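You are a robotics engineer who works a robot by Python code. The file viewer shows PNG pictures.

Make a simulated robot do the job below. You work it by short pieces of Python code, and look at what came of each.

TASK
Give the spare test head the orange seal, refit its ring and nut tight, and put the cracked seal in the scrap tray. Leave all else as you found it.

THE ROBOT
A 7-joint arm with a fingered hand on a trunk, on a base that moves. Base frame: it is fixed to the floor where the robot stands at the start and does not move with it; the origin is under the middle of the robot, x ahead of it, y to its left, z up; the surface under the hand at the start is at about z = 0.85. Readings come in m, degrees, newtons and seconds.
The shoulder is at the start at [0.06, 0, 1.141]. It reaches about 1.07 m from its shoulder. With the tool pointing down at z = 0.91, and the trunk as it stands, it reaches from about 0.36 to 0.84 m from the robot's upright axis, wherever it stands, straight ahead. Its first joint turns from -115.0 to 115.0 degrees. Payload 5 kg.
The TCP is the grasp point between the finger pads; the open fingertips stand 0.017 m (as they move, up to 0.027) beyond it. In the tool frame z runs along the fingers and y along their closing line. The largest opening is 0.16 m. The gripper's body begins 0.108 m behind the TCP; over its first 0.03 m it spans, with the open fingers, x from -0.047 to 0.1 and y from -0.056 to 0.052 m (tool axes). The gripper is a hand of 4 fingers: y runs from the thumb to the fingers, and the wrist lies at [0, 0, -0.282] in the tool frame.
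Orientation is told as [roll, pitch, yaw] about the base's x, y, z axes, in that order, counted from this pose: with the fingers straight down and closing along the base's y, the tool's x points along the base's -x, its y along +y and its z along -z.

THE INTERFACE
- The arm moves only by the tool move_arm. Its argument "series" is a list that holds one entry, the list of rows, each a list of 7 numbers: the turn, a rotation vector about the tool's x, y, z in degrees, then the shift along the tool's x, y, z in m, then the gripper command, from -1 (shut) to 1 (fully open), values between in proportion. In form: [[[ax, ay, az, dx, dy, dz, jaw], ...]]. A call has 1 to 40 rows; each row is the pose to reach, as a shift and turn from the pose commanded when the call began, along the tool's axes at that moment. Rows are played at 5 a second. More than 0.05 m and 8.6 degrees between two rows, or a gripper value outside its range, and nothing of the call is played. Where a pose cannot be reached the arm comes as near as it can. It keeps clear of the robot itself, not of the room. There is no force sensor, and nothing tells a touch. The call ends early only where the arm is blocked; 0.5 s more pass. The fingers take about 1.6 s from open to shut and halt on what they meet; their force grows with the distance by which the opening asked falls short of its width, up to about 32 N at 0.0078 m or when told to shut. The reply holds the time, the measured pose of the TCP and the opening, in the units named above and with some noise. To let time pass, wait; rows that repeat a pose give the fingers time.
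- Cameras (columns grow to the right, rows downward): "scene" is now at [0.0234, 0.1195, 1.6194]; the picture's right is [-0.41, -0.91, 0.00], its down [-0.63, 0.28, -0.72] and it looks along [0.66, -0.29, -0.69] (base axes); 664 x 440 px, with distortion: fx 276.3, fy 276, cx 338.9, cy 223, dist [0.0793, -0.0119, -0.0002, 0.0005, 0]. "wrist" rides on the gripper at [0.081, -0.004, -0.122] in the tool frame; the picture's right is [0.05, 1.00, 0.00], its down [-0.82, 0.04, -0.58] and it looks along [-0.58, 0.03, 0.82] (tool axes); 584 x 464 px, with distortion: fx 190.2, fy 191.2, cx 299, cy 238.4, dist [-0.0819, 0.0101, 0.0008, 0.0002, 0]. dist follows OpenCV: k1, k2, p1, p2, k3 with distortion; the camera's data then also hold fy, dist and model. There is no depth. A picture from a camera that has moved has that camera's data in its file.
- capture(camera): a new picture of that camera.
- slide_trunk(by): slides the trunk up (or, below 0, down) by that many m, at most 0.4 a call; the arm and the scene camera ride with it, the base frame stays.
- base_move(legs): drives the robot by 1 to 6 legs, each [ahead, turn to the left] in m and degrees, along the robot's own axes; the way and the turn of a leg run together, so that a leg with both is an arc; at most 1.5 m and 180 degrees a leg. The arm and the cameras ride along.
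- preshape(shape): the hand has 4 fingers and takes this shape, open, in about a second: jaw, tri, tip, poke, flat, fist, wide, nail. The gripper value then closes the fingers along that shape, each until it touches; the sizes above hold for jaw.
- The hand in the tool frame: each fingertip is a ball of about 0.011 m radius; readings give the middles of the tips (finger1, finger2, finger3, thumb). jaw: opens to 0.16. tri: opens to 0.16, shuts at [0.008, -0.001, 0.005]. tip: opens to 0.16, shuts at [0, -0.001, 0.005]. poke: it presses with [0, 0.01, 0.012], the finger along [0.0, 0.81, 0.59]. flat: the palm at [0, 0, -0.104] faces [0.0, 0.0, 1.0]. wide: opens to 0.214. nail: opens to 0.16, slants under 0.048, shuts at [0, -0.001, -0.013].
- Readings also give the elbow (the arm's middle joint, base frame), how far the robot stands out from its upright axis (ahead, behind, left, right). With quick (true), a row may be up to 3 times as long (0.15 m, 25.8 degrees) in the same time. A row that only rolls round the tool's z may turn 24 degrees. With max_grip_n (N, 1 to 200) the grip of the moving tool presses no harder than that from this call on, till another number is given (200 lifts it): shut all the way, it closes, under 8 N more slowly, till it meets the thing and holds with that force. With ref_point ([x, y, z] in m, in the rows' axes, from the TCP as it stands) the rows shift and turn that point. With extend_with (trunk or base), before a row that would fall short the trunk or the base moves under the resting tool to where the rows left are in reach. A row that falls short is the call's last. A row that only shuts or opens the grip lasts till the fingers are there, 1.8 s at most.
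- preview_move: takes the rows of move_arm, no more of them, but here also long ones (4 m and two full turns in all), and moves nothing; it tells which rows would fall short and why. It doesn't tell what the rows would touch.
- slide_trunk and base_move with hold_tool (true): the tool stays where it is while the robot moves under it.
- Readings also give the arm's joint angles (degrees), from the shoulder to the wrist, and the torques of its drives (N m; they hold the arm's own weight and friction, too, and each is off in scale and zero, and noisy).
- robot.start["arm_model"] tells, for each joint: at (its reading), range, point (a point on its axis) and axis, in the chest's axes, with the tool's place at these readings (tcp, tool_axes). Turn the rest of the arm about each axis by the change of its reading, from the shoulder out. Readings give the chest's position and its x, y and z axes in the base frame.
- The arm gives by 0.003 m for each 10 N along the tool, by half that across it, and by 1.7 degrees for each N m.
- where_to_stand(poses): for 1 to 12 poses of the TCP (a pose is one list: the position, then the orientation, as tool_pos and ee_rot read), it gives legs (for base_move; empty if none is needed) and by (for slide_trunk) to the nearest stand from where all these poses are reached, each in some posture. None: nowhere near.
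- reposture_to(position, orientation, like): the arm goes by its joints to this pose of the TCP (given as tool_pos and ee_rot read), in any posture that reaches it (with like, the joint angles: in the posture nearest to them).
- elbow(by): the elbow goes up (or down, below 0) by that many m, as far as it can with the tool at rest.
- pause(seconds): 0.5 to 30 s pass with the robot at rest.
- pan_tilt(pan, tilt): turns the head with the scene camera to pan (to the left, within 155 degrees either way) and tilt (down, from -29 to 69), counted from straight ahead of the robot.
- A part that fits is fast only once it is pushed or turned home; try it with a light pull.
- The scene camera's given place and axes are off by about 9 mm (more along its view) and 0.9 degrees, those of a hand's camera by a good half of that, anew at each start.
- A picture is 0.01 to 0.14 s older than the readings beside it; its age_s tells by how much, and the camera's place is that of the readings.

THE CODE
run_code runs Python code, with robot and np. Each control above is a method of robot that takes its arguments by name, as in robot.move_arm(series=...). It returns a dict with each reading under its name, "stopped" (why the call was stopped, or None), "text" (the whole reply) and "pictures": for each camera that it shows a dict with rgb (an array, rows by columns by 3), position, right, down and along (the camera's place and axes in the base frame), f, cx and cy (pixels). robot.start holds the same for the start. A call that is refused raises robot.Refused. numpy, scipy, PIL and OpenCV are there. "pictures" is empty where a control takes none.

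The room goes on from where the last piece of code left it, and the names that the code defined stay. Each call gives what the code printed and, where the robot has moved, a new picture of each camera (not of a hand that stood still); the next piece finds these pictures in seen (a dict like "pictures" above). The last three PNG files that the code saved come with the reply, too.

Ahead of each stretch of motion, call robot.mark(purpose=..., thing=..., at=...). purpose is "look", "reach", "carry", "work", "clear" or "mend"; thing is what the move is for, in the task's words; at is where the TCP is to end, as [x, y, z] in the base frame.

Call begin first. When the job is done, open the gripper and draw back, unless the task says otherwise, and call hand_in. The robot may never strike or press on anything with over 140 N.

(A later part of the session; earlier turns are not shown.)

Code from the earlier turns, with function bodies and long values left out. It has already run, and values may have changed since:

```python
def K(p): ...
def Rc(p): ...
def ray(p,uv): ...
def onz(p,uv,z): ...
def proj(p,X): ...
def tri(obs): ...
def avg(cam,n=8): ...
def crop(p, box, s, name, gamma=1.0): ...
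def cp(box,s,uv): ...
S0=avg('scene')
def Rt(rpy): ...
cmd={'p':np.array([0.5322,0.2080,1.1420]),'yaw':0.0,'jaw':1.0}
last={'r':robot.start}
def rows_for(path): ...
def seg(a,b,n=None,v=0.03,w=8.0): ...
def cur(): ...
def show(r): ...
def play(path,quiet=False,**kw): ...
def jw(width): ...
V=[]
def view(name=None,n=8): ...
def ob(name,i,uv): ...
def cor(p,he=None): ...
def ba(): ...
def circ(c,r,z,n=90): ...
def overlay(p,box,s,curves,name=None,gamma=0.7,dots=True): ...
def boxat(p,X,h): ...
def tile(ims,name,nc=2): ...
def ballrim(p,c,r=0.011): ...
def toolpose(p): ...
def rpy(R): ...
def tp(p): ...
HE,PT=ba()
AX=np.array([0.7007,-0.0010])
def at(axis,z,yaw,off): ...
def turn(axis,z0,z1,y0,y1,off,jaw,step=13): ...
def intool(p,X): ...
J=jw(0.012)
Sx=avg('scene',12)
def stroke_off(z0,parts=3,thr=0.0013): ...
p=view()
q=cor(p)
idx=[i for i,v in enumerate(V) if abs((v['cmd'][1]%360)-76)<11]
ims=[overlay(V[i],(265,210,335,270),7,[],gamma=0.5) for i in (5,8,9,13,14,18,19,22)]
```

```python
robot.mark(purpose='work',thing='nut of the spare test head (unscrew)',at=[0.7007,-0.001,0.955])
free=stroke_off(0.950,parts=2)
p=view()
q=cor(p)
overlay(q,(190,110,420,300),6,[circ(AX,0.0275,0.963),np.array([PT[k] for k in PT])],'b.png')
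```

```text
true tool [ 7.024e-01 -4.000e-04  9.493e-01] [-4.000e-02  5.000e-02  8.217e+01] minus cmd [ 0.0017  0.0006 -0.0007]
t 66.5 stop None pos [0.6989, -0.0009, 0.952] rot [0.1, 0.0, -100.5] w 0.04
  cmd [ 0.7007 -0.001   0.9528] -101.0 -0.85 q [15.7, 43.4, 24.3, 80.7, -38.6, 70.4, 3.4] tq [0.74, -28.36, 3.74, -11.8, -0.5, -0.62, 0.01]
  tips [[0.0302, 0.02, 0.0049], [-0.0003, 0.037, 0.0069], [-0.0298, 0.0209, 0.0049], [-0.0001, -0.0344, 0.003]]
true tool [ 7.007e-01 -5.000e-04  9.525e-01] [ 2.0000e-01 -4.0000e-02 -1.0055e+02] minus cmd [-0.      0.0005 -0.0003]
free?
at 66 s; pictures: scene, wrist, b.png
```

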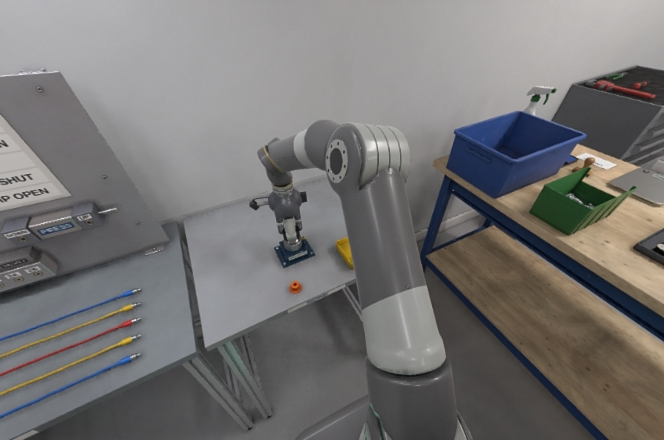

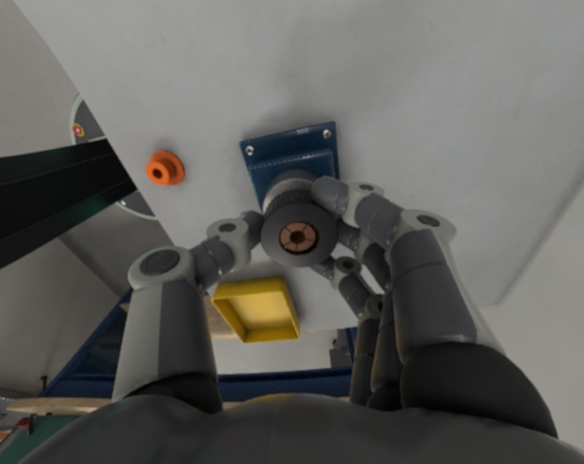

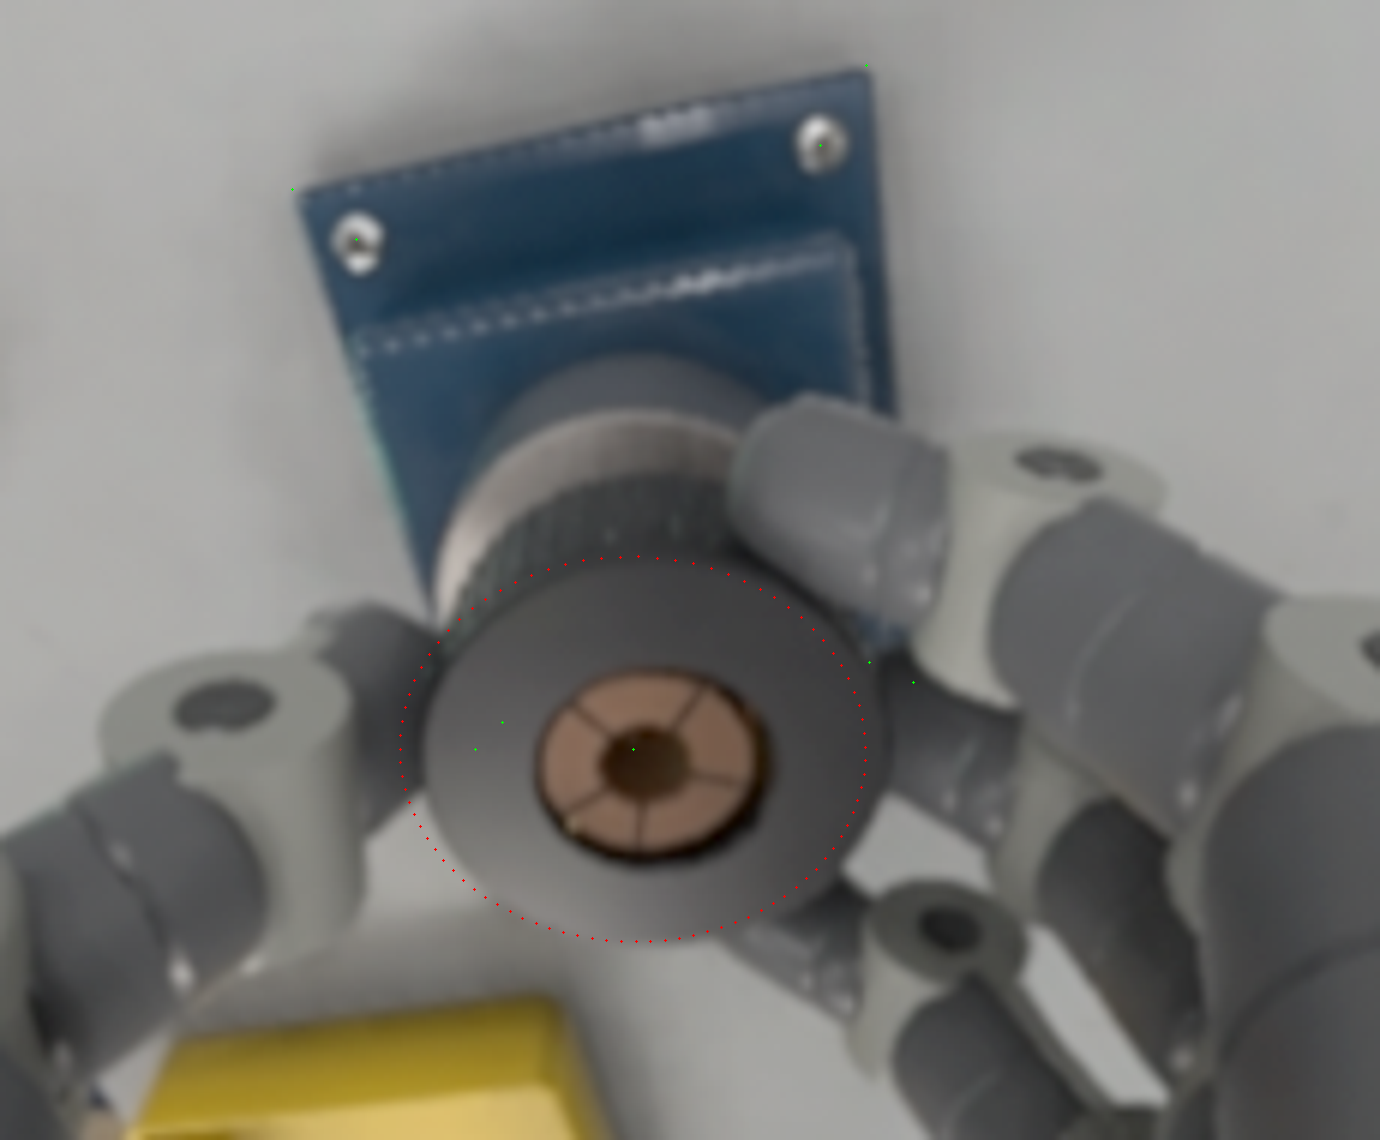

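```python
robot.mark(purpose='carry',thing='nut',at=[0.72,0.16,0.87])
y=cmd['yaw'];noff=(0.0,0.0025)
path=[(at(AX,z,y,noff),y,J) for z in (0.953,0.957,0.965,0.977,0.991,1.003)]
r=play(path)
p=view();tp(p)
q=cor(p)
overlay(q,(190,110,420,300),6,[circ(AX,0.0275,1.013),np.array([PT[k] for k in PT])],'b.png')
Sx=avg('scene',8);crop(Sx,(260,195,330,285),12,'a.png',0.7)
```

```text
t 68.1 stop None pos [0.6982, -0.0006, 1.0019] rot [0.2, 0.0, -100.9] w 0.04
  cmd [ 6.982e-01 -5.000e-04  1.003e+00] -101.0 -0.85 q [15.6, 39.8, 24.3, 78.7, -38.5, 76.6, 0.1] tq [-0.78, -28.11, 3.52, -11.24, -0.05, 0.11, 0.1]
  tips [[0.0302, 0.02, 0.0049], [-0.0003, 0.037, 0.0069], [-0.0293, 0.0222, 0.0044], [-0.0004, -0.0328, 0.0029]]
true tool [ 0.7001 -0.0015  1.0027] [ 2.800e-01 -6.000e-02 -1.009e+02] minus cmd [ 0.0019 -0.001  -0.0003]
at 68 s; pictures: scene, wrist, b.png, a.png
```

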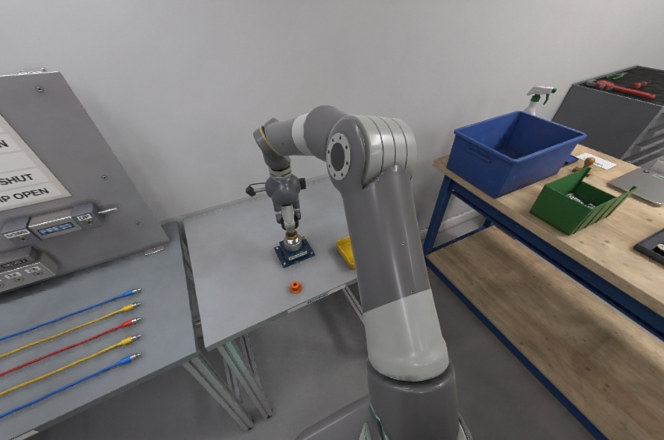

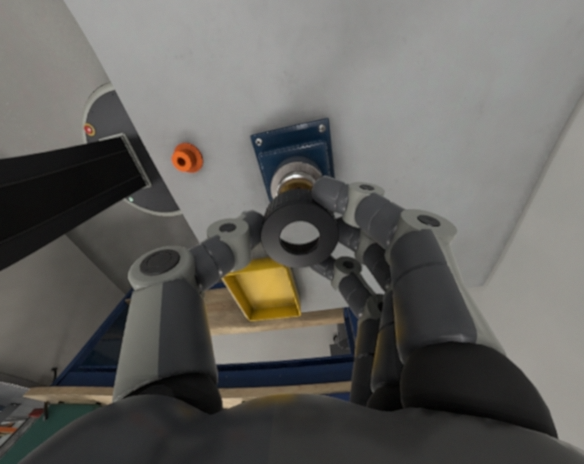

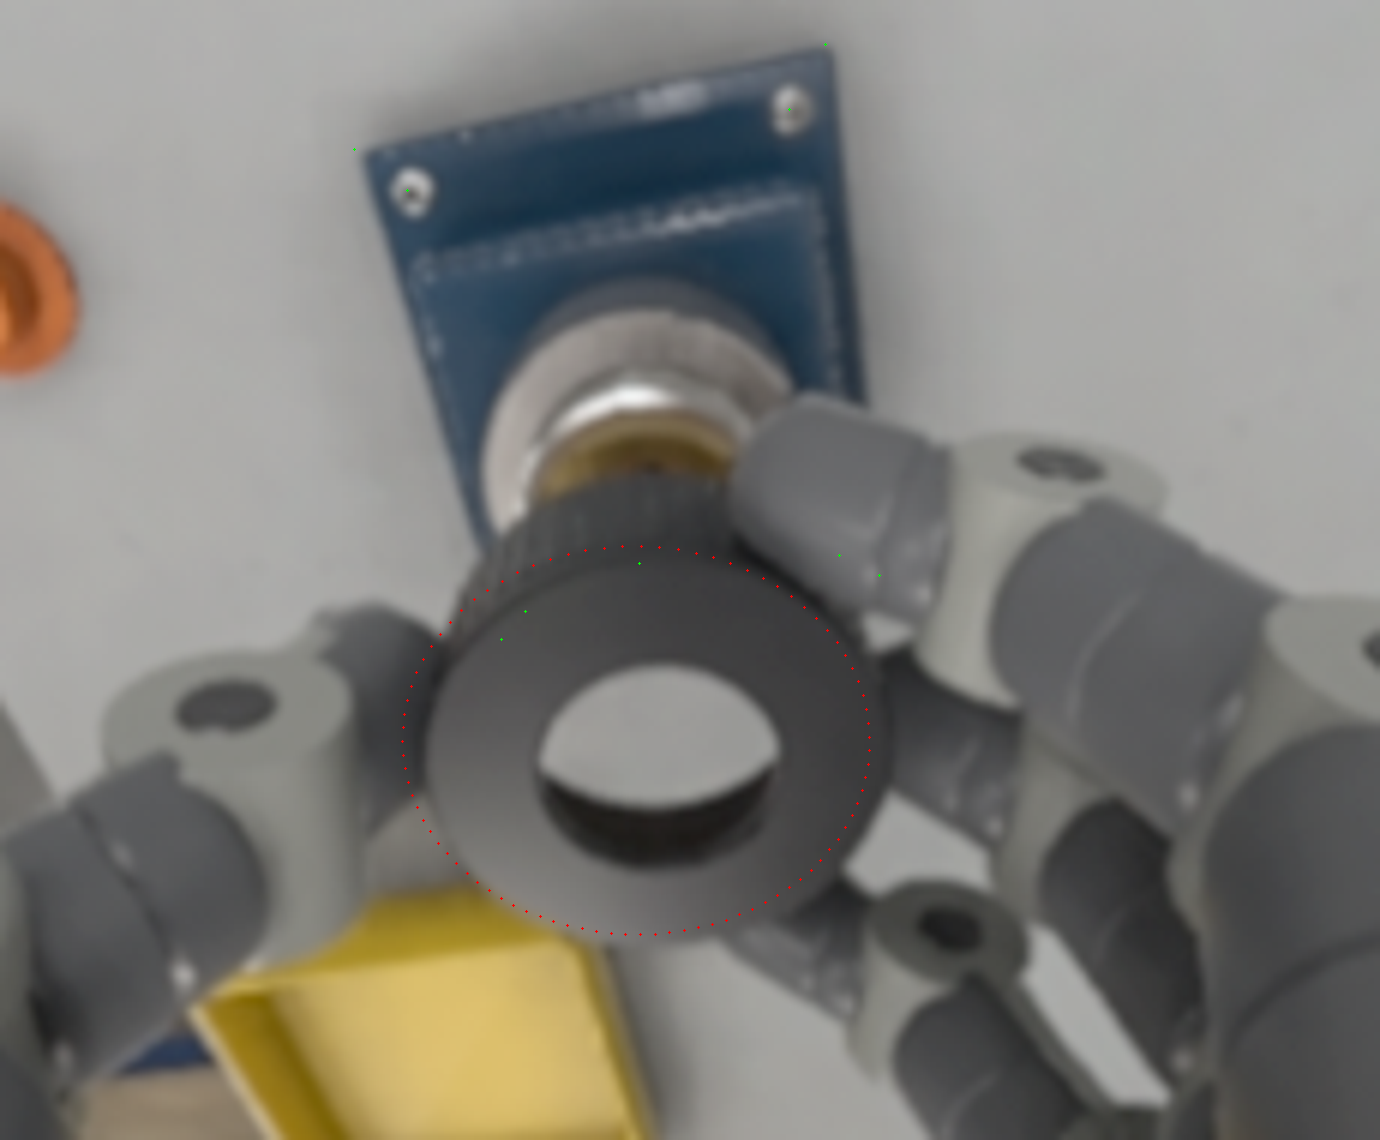

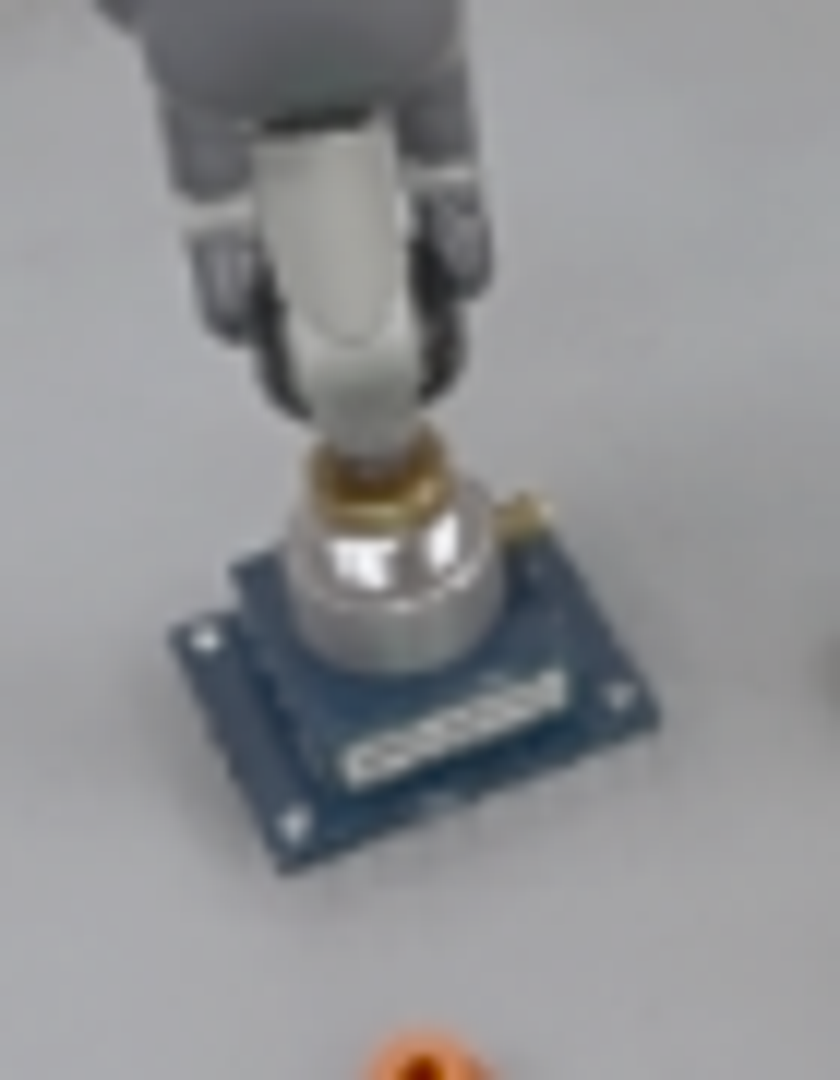

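```python
NEW=PT['new'][:2]
cs=[circ(NEW,0.013,0.874,60),circ(NEW,0.0195,0.853,60),circ(NEW,0.013,0.853,60),circ(NEW,0.0195,0.850,60)]
ims=[overlay(cor(V[i]),boxat(cor(V[i]),[*NEW,0.862],h),s,cs) for i,h,s in [(0,16,15),(1,20,12),(2,20,12),(3,20,12),(7,30,8),(len(V)-2,24,10)]]
tile(ims,'a.png',nc=3)
q=cor(V[-1]);t,R=toolpose(V[-1]);cN=(t+R@np.array([0.0,0.0032,0]))[:2]
overlay(q,(240,170,360,280),10,[circ(cN,0.027,1.013),circ(cN,0.014,1.013),circ(cN,0.027,0.988),circ(cN,0.023,0.988)],'b.png',gamma=0.5)
```

```text
at 68 s; pictures: a.png, b.png
```

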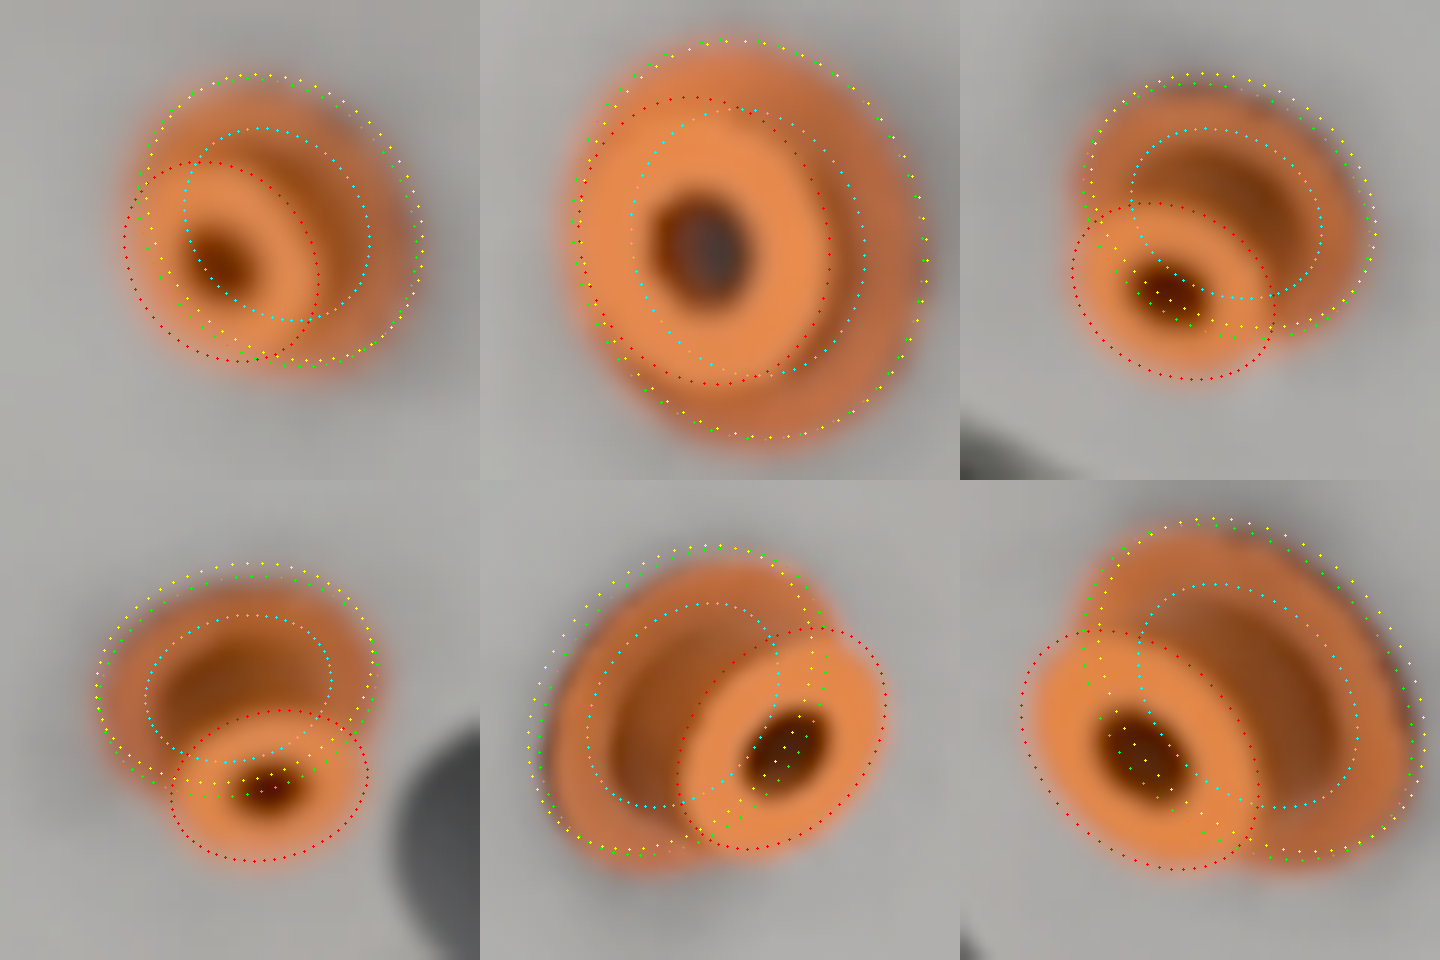

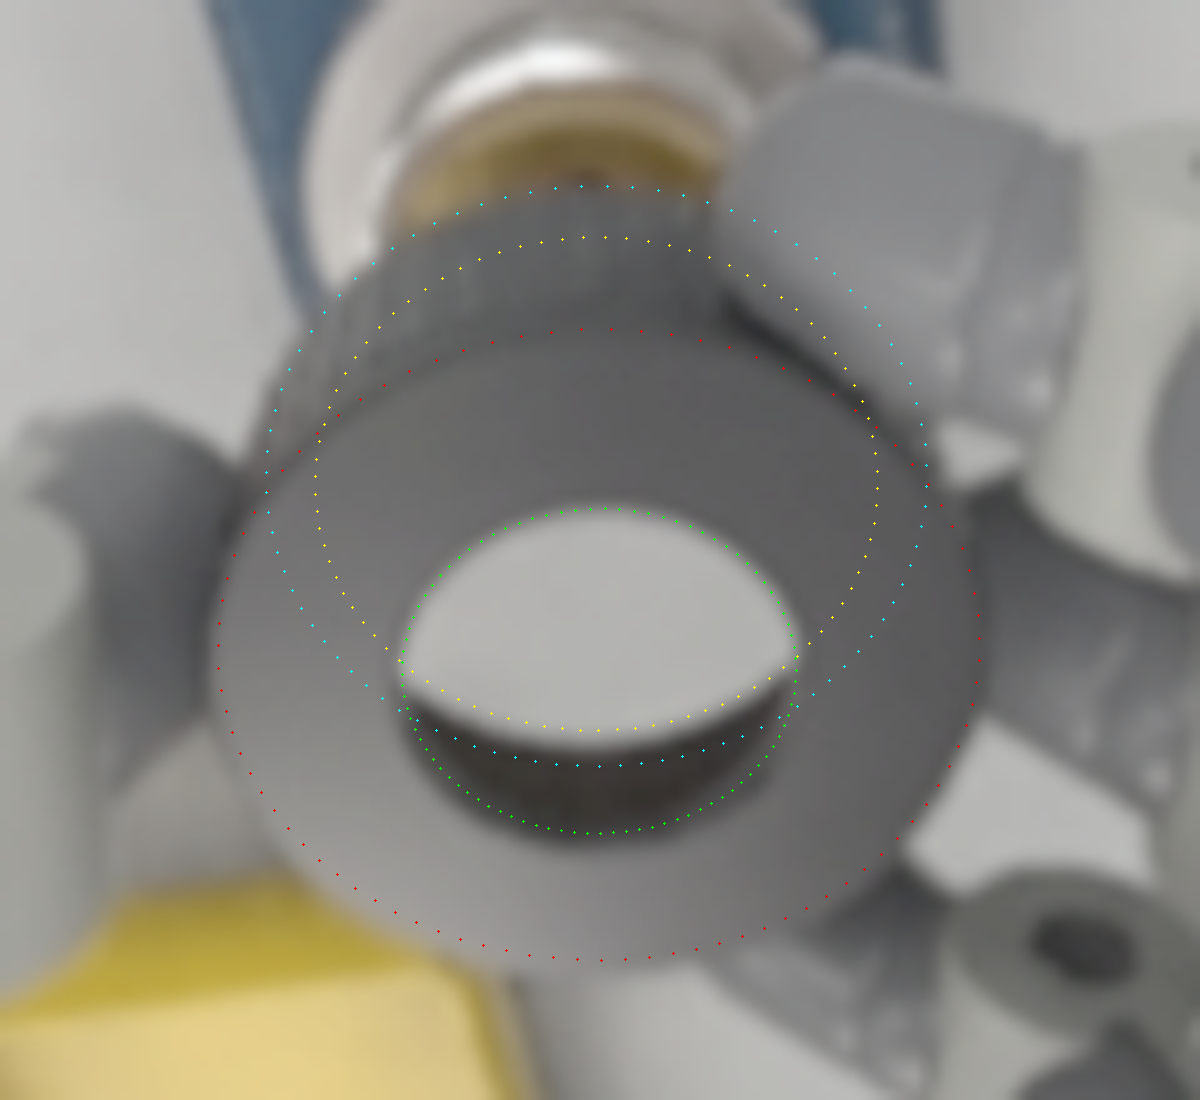

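```python
y=cmd['yaw']
path=[((0.700,0.02,1.006),y,J),((0.705,0.055,1.0),y,J),((0.712,0.095,0.98),y,J),((0.718,0.13,0.95),y,J),((0.72,0.15,0.92),y,J)]
r=play(path)
p=view();tp(p)
q=cor(p)
overlay(q,boxat(q,[*AX,0.925],45),12,[np.array([PT[k] for k in PT])],'b.png')
print(boxat(q,[*AX,0.925],45))
Sx=avg('scene',12);crop(Sx,(265,210,325,275),14,'a.png',0.7)
```

```text
t 69.5 stop None pos [0.7193, 0.1506, 0.9214] rot [0.1, -0.2, -100.9] w 0.0396
  cmd [0.72 0.15 0.92] -101.0 -0.85 q [0.7, 51.0, 23.9, 71.3, -41.4, 72.9, 15.8] tq [0.48, -31.81, 4.66, -9.77, 0.1, 0.07, 0.09]
  tips [[0.0302, 0.02, 0.0049], [0.0, 0.0376, 0.0067], [-0.0293, 0.0222, 0.0044], [-0.0004, -0.0328, 0.0029]]
true tool [0.7213 0.1511 0.9208] [   0.17   -0.12 -100.93] minus cmd [0.0013 0.0011 0.0008]
(np.int64(251), np.int64(292), np.int64(341), np.int64(382))
at 69 s; pictures: scene, wrist, b.png, a.png
```

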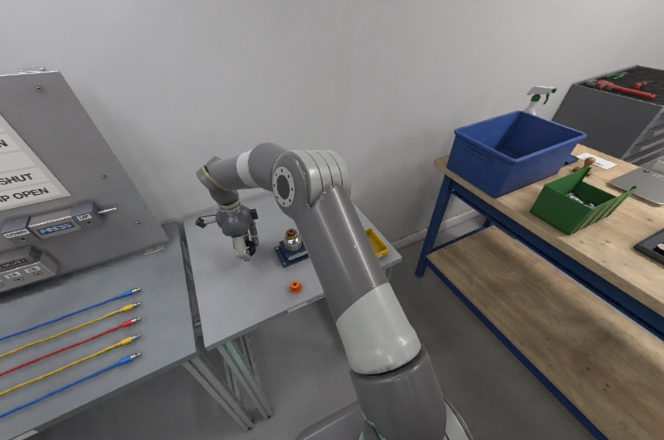

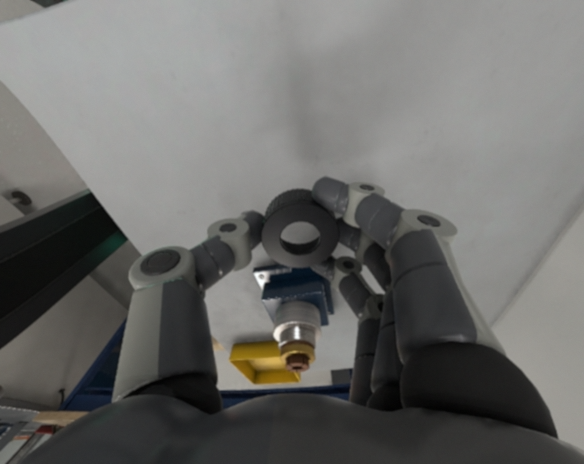

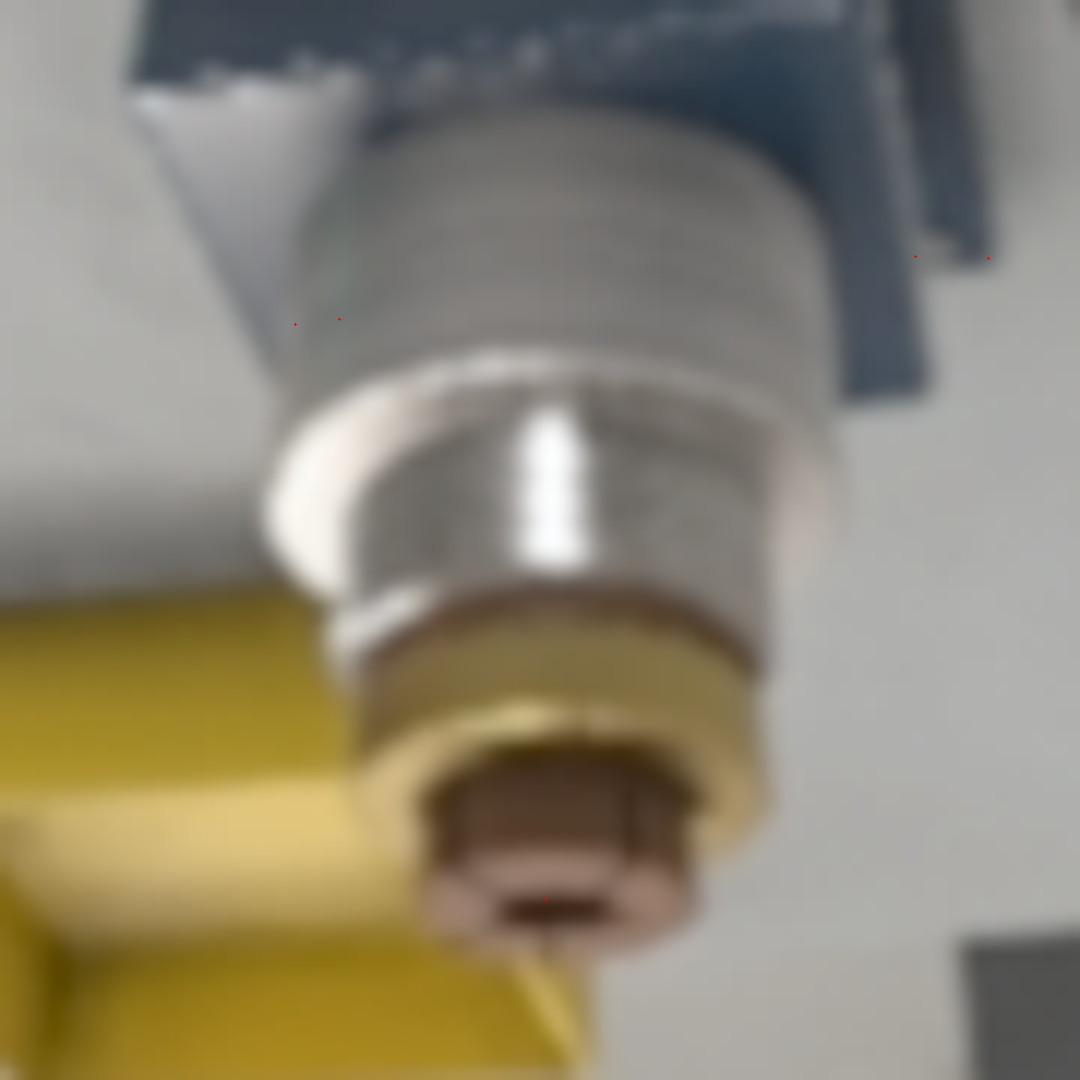

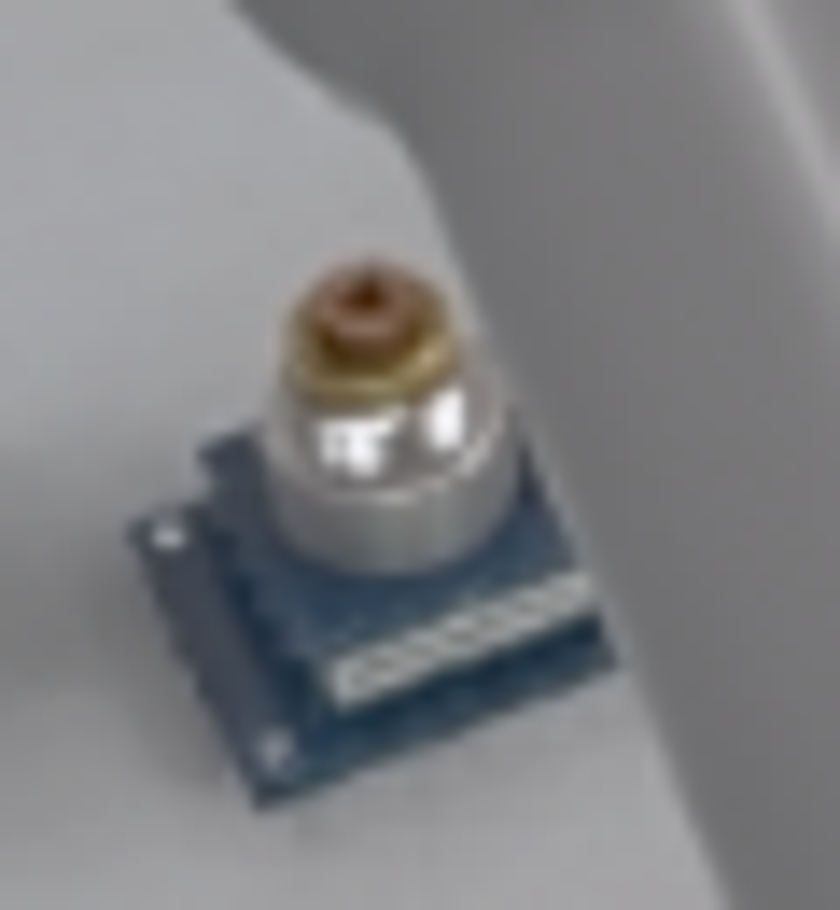

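```python
iside=len(V)-1
q=cor(V[iside]);c=AX+np.array([0.0008,0])
overlay(q,boxat(q,[*AX,0.935],32),16,[circ(c,0.013,0.9595),circ(c,0.02,0.9495),circ(c,0.02,0.9415),circ(c,0.022,0.938),circ(c,0.03,0.918),circ(c,0.022,0.918)],'b.png')
y=cmd['yaw']
path=[((0.72,0.155,z),y,J) for z in (0.898,0.882,0.873,0.869,0.8665)]
r=play(path)
p=view();tp(p)
q=cor(p);t,R=toolpose(p);cN=(t+R@np.array([0.0,0.0032,0]))[:2]
overlay(q,(220,160,380,290),7,[circ(cN,0.0275,t[2]+0.0105),circ(cN,0.0142,t[2]+0.0105),circ(cN,0.0275,t[2]-0.0135)],'a.png',gamma=0.5)
```

```text
t 70.6 stop None pos [0.7205, 0.1567, 0.8694] rot [0.5, 0.0, -100.8] w 0.0397
  cmd [0.72   0.155  0.8665] -101.0 -0.85 q [0.0, 55.0, 22.9, 72.1, -40.7, 66.8, 18.9] tq [0.08, -28.46, 3.39, -8.12, -0.05, 0.21, 0.13]
  tips [[0.0302, 0.02, 0.0049], [0.0, 0.0376, 0.0067], [-0.0293, 0.0222, 0.0044], [-0.0004, -0.0328, 0.0029]]
true tool [0.7212 0.1557 0.8687] [ 3.4000e-01  8.0000e-02 -1.0091e+02] minus cmd [0.0012 0.0007 0.0022]
at 71 s; pictures: scene, wrist, b.png, a.png
```

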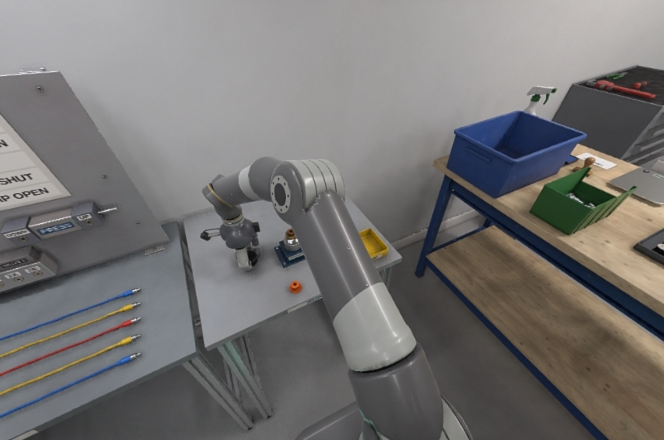

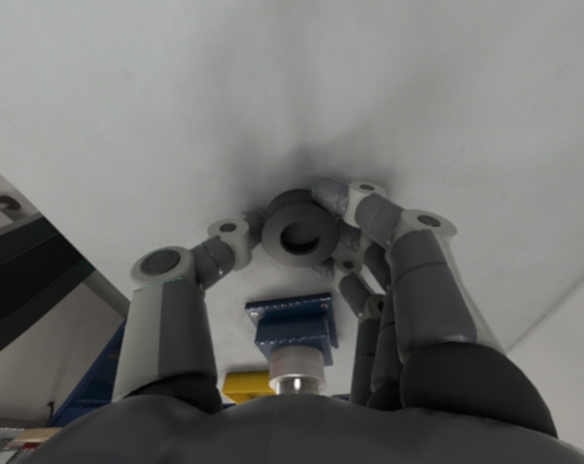

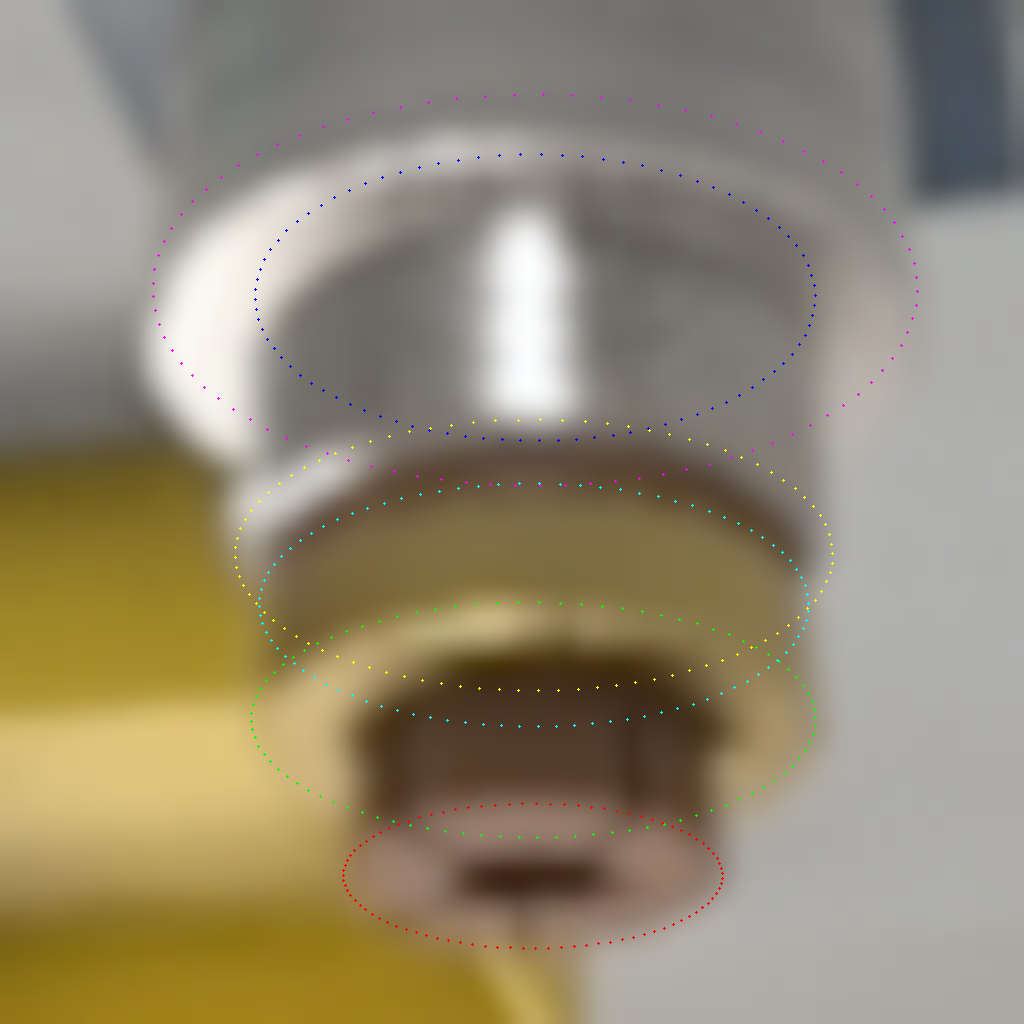

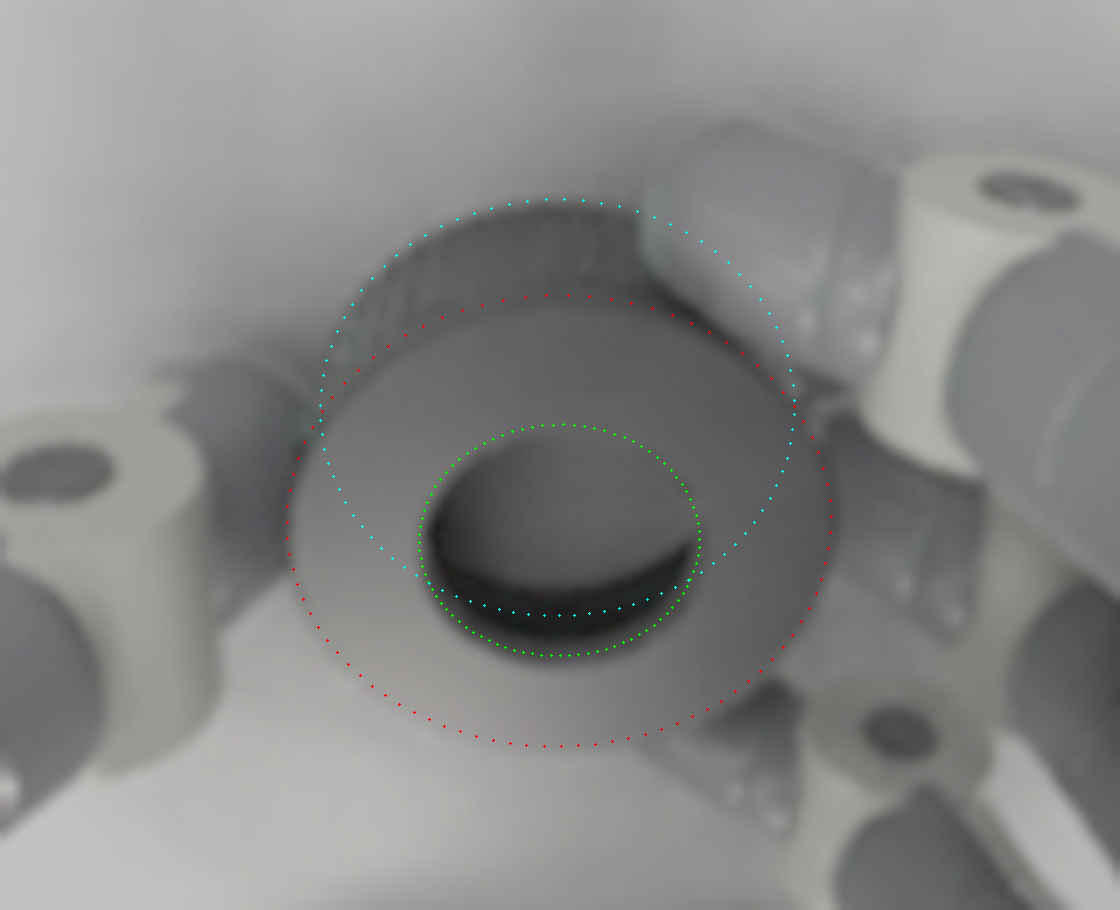

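```python
robot.mark(purpose='clear',thing='nut',at=[0.72,0.145,0.93])
y=cmd['yaw'];o=jw(0.085)
path=[((0.72,0.155,0.869),y,J),((0.72,0.155,0.869),y,o),((0.72,0.155,0.885),y,o),((0.72,0.152,0.915),y,o),((0.717,0.14,0.95),y,o),((0.712,0.11,0.98),y,o),((0.707,0.07,1.0),y,o)]
r=play(path)
robot.mark(purpose='reach',thing='cracked seal',at=[0.701,-0.001,0.966])
r=robot.preshape(shape='tip'); last['r']=r; cmd['jaw']=1.0; show(r)
p=view();tp(p);q=cor(p)
NUT=np.array([0.7243,0.1551])
overlay(q,(200,40,400,320),5,[circ(NUT,0.0275,0.8765),circ(NUT,0.0142,0.8765),circ(AX,0.013,0.9595),circ(AX,0.02,0.9495),np.array([PT[k] for k in PT])],'a.png',gamma=0.6)
```

```text
t 73.5 stop None pos [0.7076, 0.0687, 0.9999] rot [0.2, 0.1, -100.9] w 0.0842
  cmd [0.707 0.07  1.   ] -101.0 0.062 q [9.2, 41.8, 24.6, 75.5, -39.7, 78.1, 5.7] tq [0.46, -28.74, 3.07, -10.93, -0.06, 0.05, 0.1]
  tips [[0.0301, 0.0525, 0.0061], [-0.0005, 0.0525, 0.0067], [-0.0299, 0.0526, 0.0075], [0.0003, -0.0547, 0.0045]]
t 74.4 stop None pos [0.7077, 0.0688, 0.9996] rot [0.1, 0.0, -100.9] w 0.1601
  cmd [0.707 0.07  1.   ] -101.0 1.0 q [8.9, 42.0, 24.5, 75.3, -39.9, 78.3, 5.8] tq [0.16, -29.65, 4.11, -11.22, 0.11, -0.08, 0.06]
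  tips [[0.0305, 0.1214, -0.0118], [0.0004, 0.0894, 0.0072], [-0.0304, 0.1213, -0.0105], [-0.0001, -0.0906, 0.0054]]
true tool [0.7097 0.0697 1.0001] [ 2.5000e-01 -4.0000e-02 -1.0097e+02] minus cmd [ 0.0027 -0.0003  0.0001]
at 74 s; pictures: scene, wrist, a.png
```

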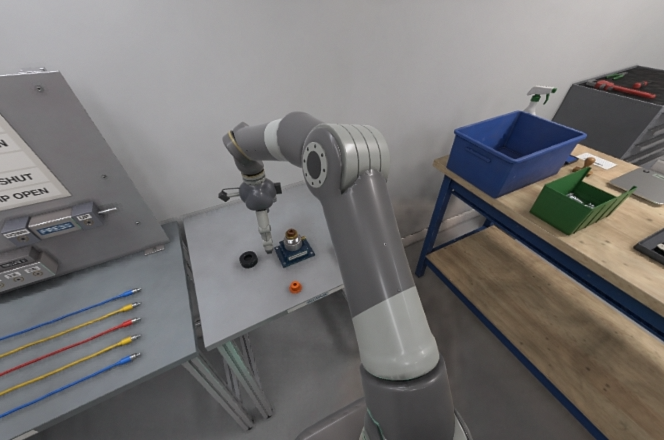

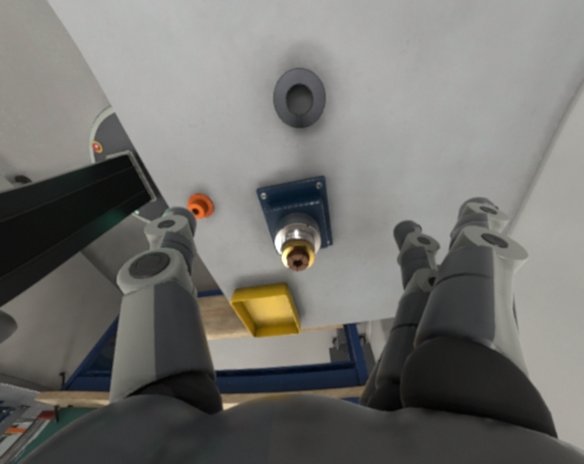

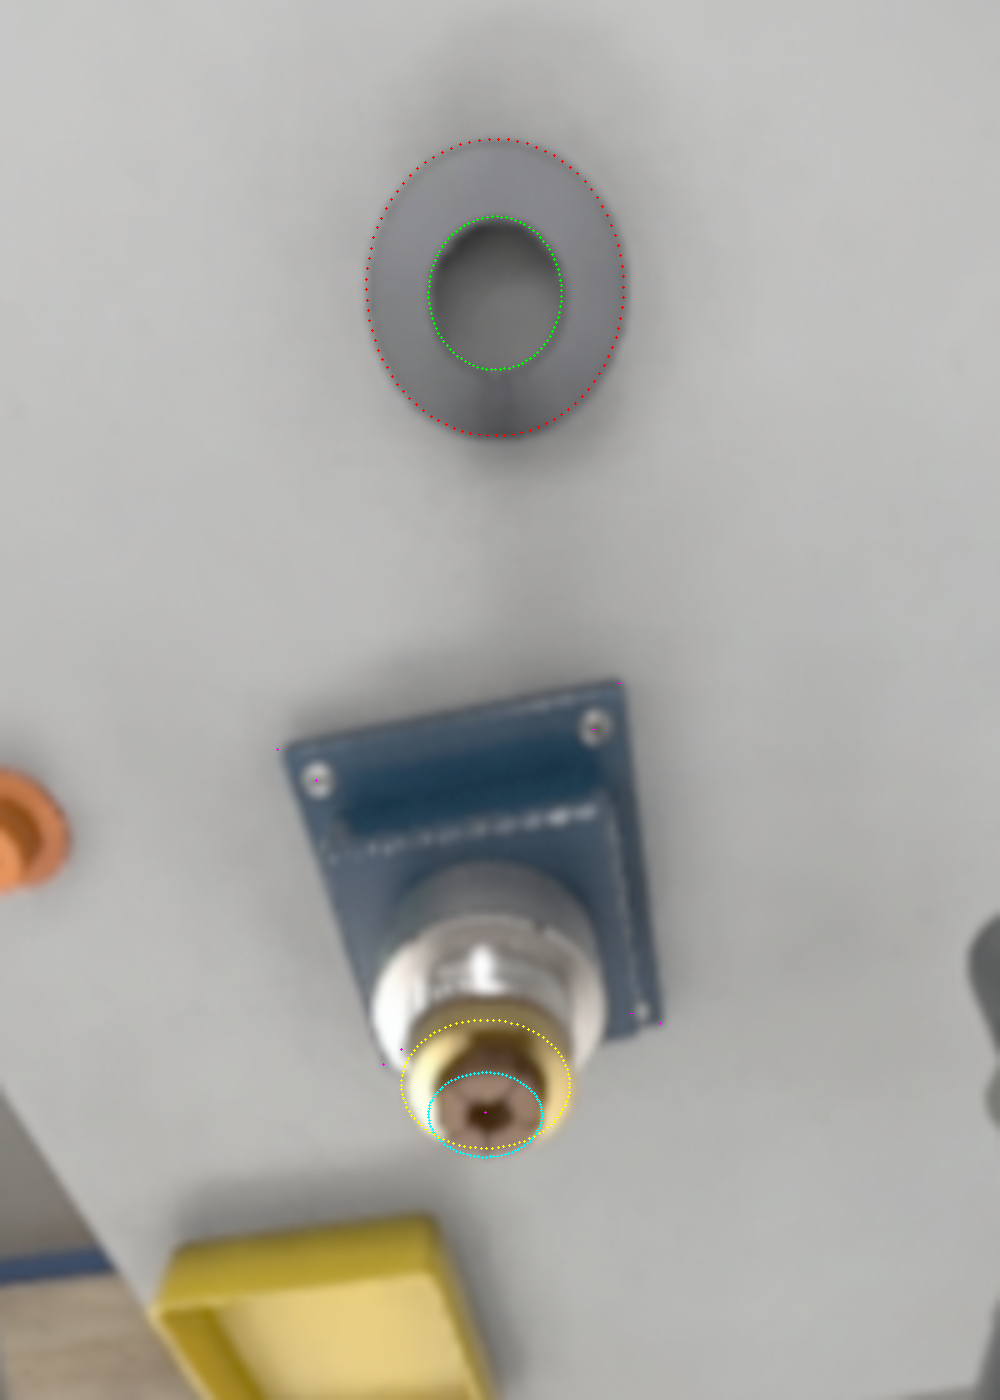

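```python
cmd['p']=cmd['p']+np.array([0.0018,0,0.0002])
y=cmd['yaw'];OLD=np.array([0.7013,-0.001])
path=[((0.706,0.045,0.999),y,jw(0.135)),((0.703,0.02,0.995),y,jw(0.11)),((0.7015,0.004,0.987),y,jw(0.09)),((*OLD,0.977),y,jw(0.07)),((*OLD,0.969),y,jw(0.06)),((*OLD,0.9652),y,jw(0.055))]
r=play(path)
p=view();tp(p);q=cor(p);t,R=toolpose(p)
ft=p['r']['fingertips']
overlay(q,(215,115,385,275),8,[circ(OLD,0.013,0.9595),circ(OLD,0.02,0.9495),np.array([PT[k] for k in PT]),ballrim(q,t+R@np.array(ft[1])),ballrim(q,t+R@np.array(ft[3]),0.013)],'a.png',gamma=0.7)
print(intool(p,[*OLD,0.9595]))
```

```text
t 76.1 stop None pos [0.6996, -0.0001, 0.9639] rot [0.2, 0.1, -100.9] w 0.0702
  cmd [ 0.7013 -0.001   0.9652] -101.0 -0.312 q [16.0, 42.6, 24.8, 80.1, -38.9, 72.1, 2.9] tq [0.42, -28.92, 4.26, -10.34, 0.09, -0.13, 0.18]
  tips [[0.0305, 0.1214, -0.0118], [0.0, 0.0395, 0.0058], [-0.0299, 0.1237, -0.0129], [0.0002, -0.0526, 0.0045]]
true tool [ 0.7011 -0.0015  0.9651] [ 1.3000e-01 -6.0000e-02 -1.0088e+02] minus cmd [-0.0002 -0.0005 -0.0001]
[5.32936403e-04 3.83945291e-05 5.58842434e-03]
at 76 s; pictures: scene, wrist, a.png
```

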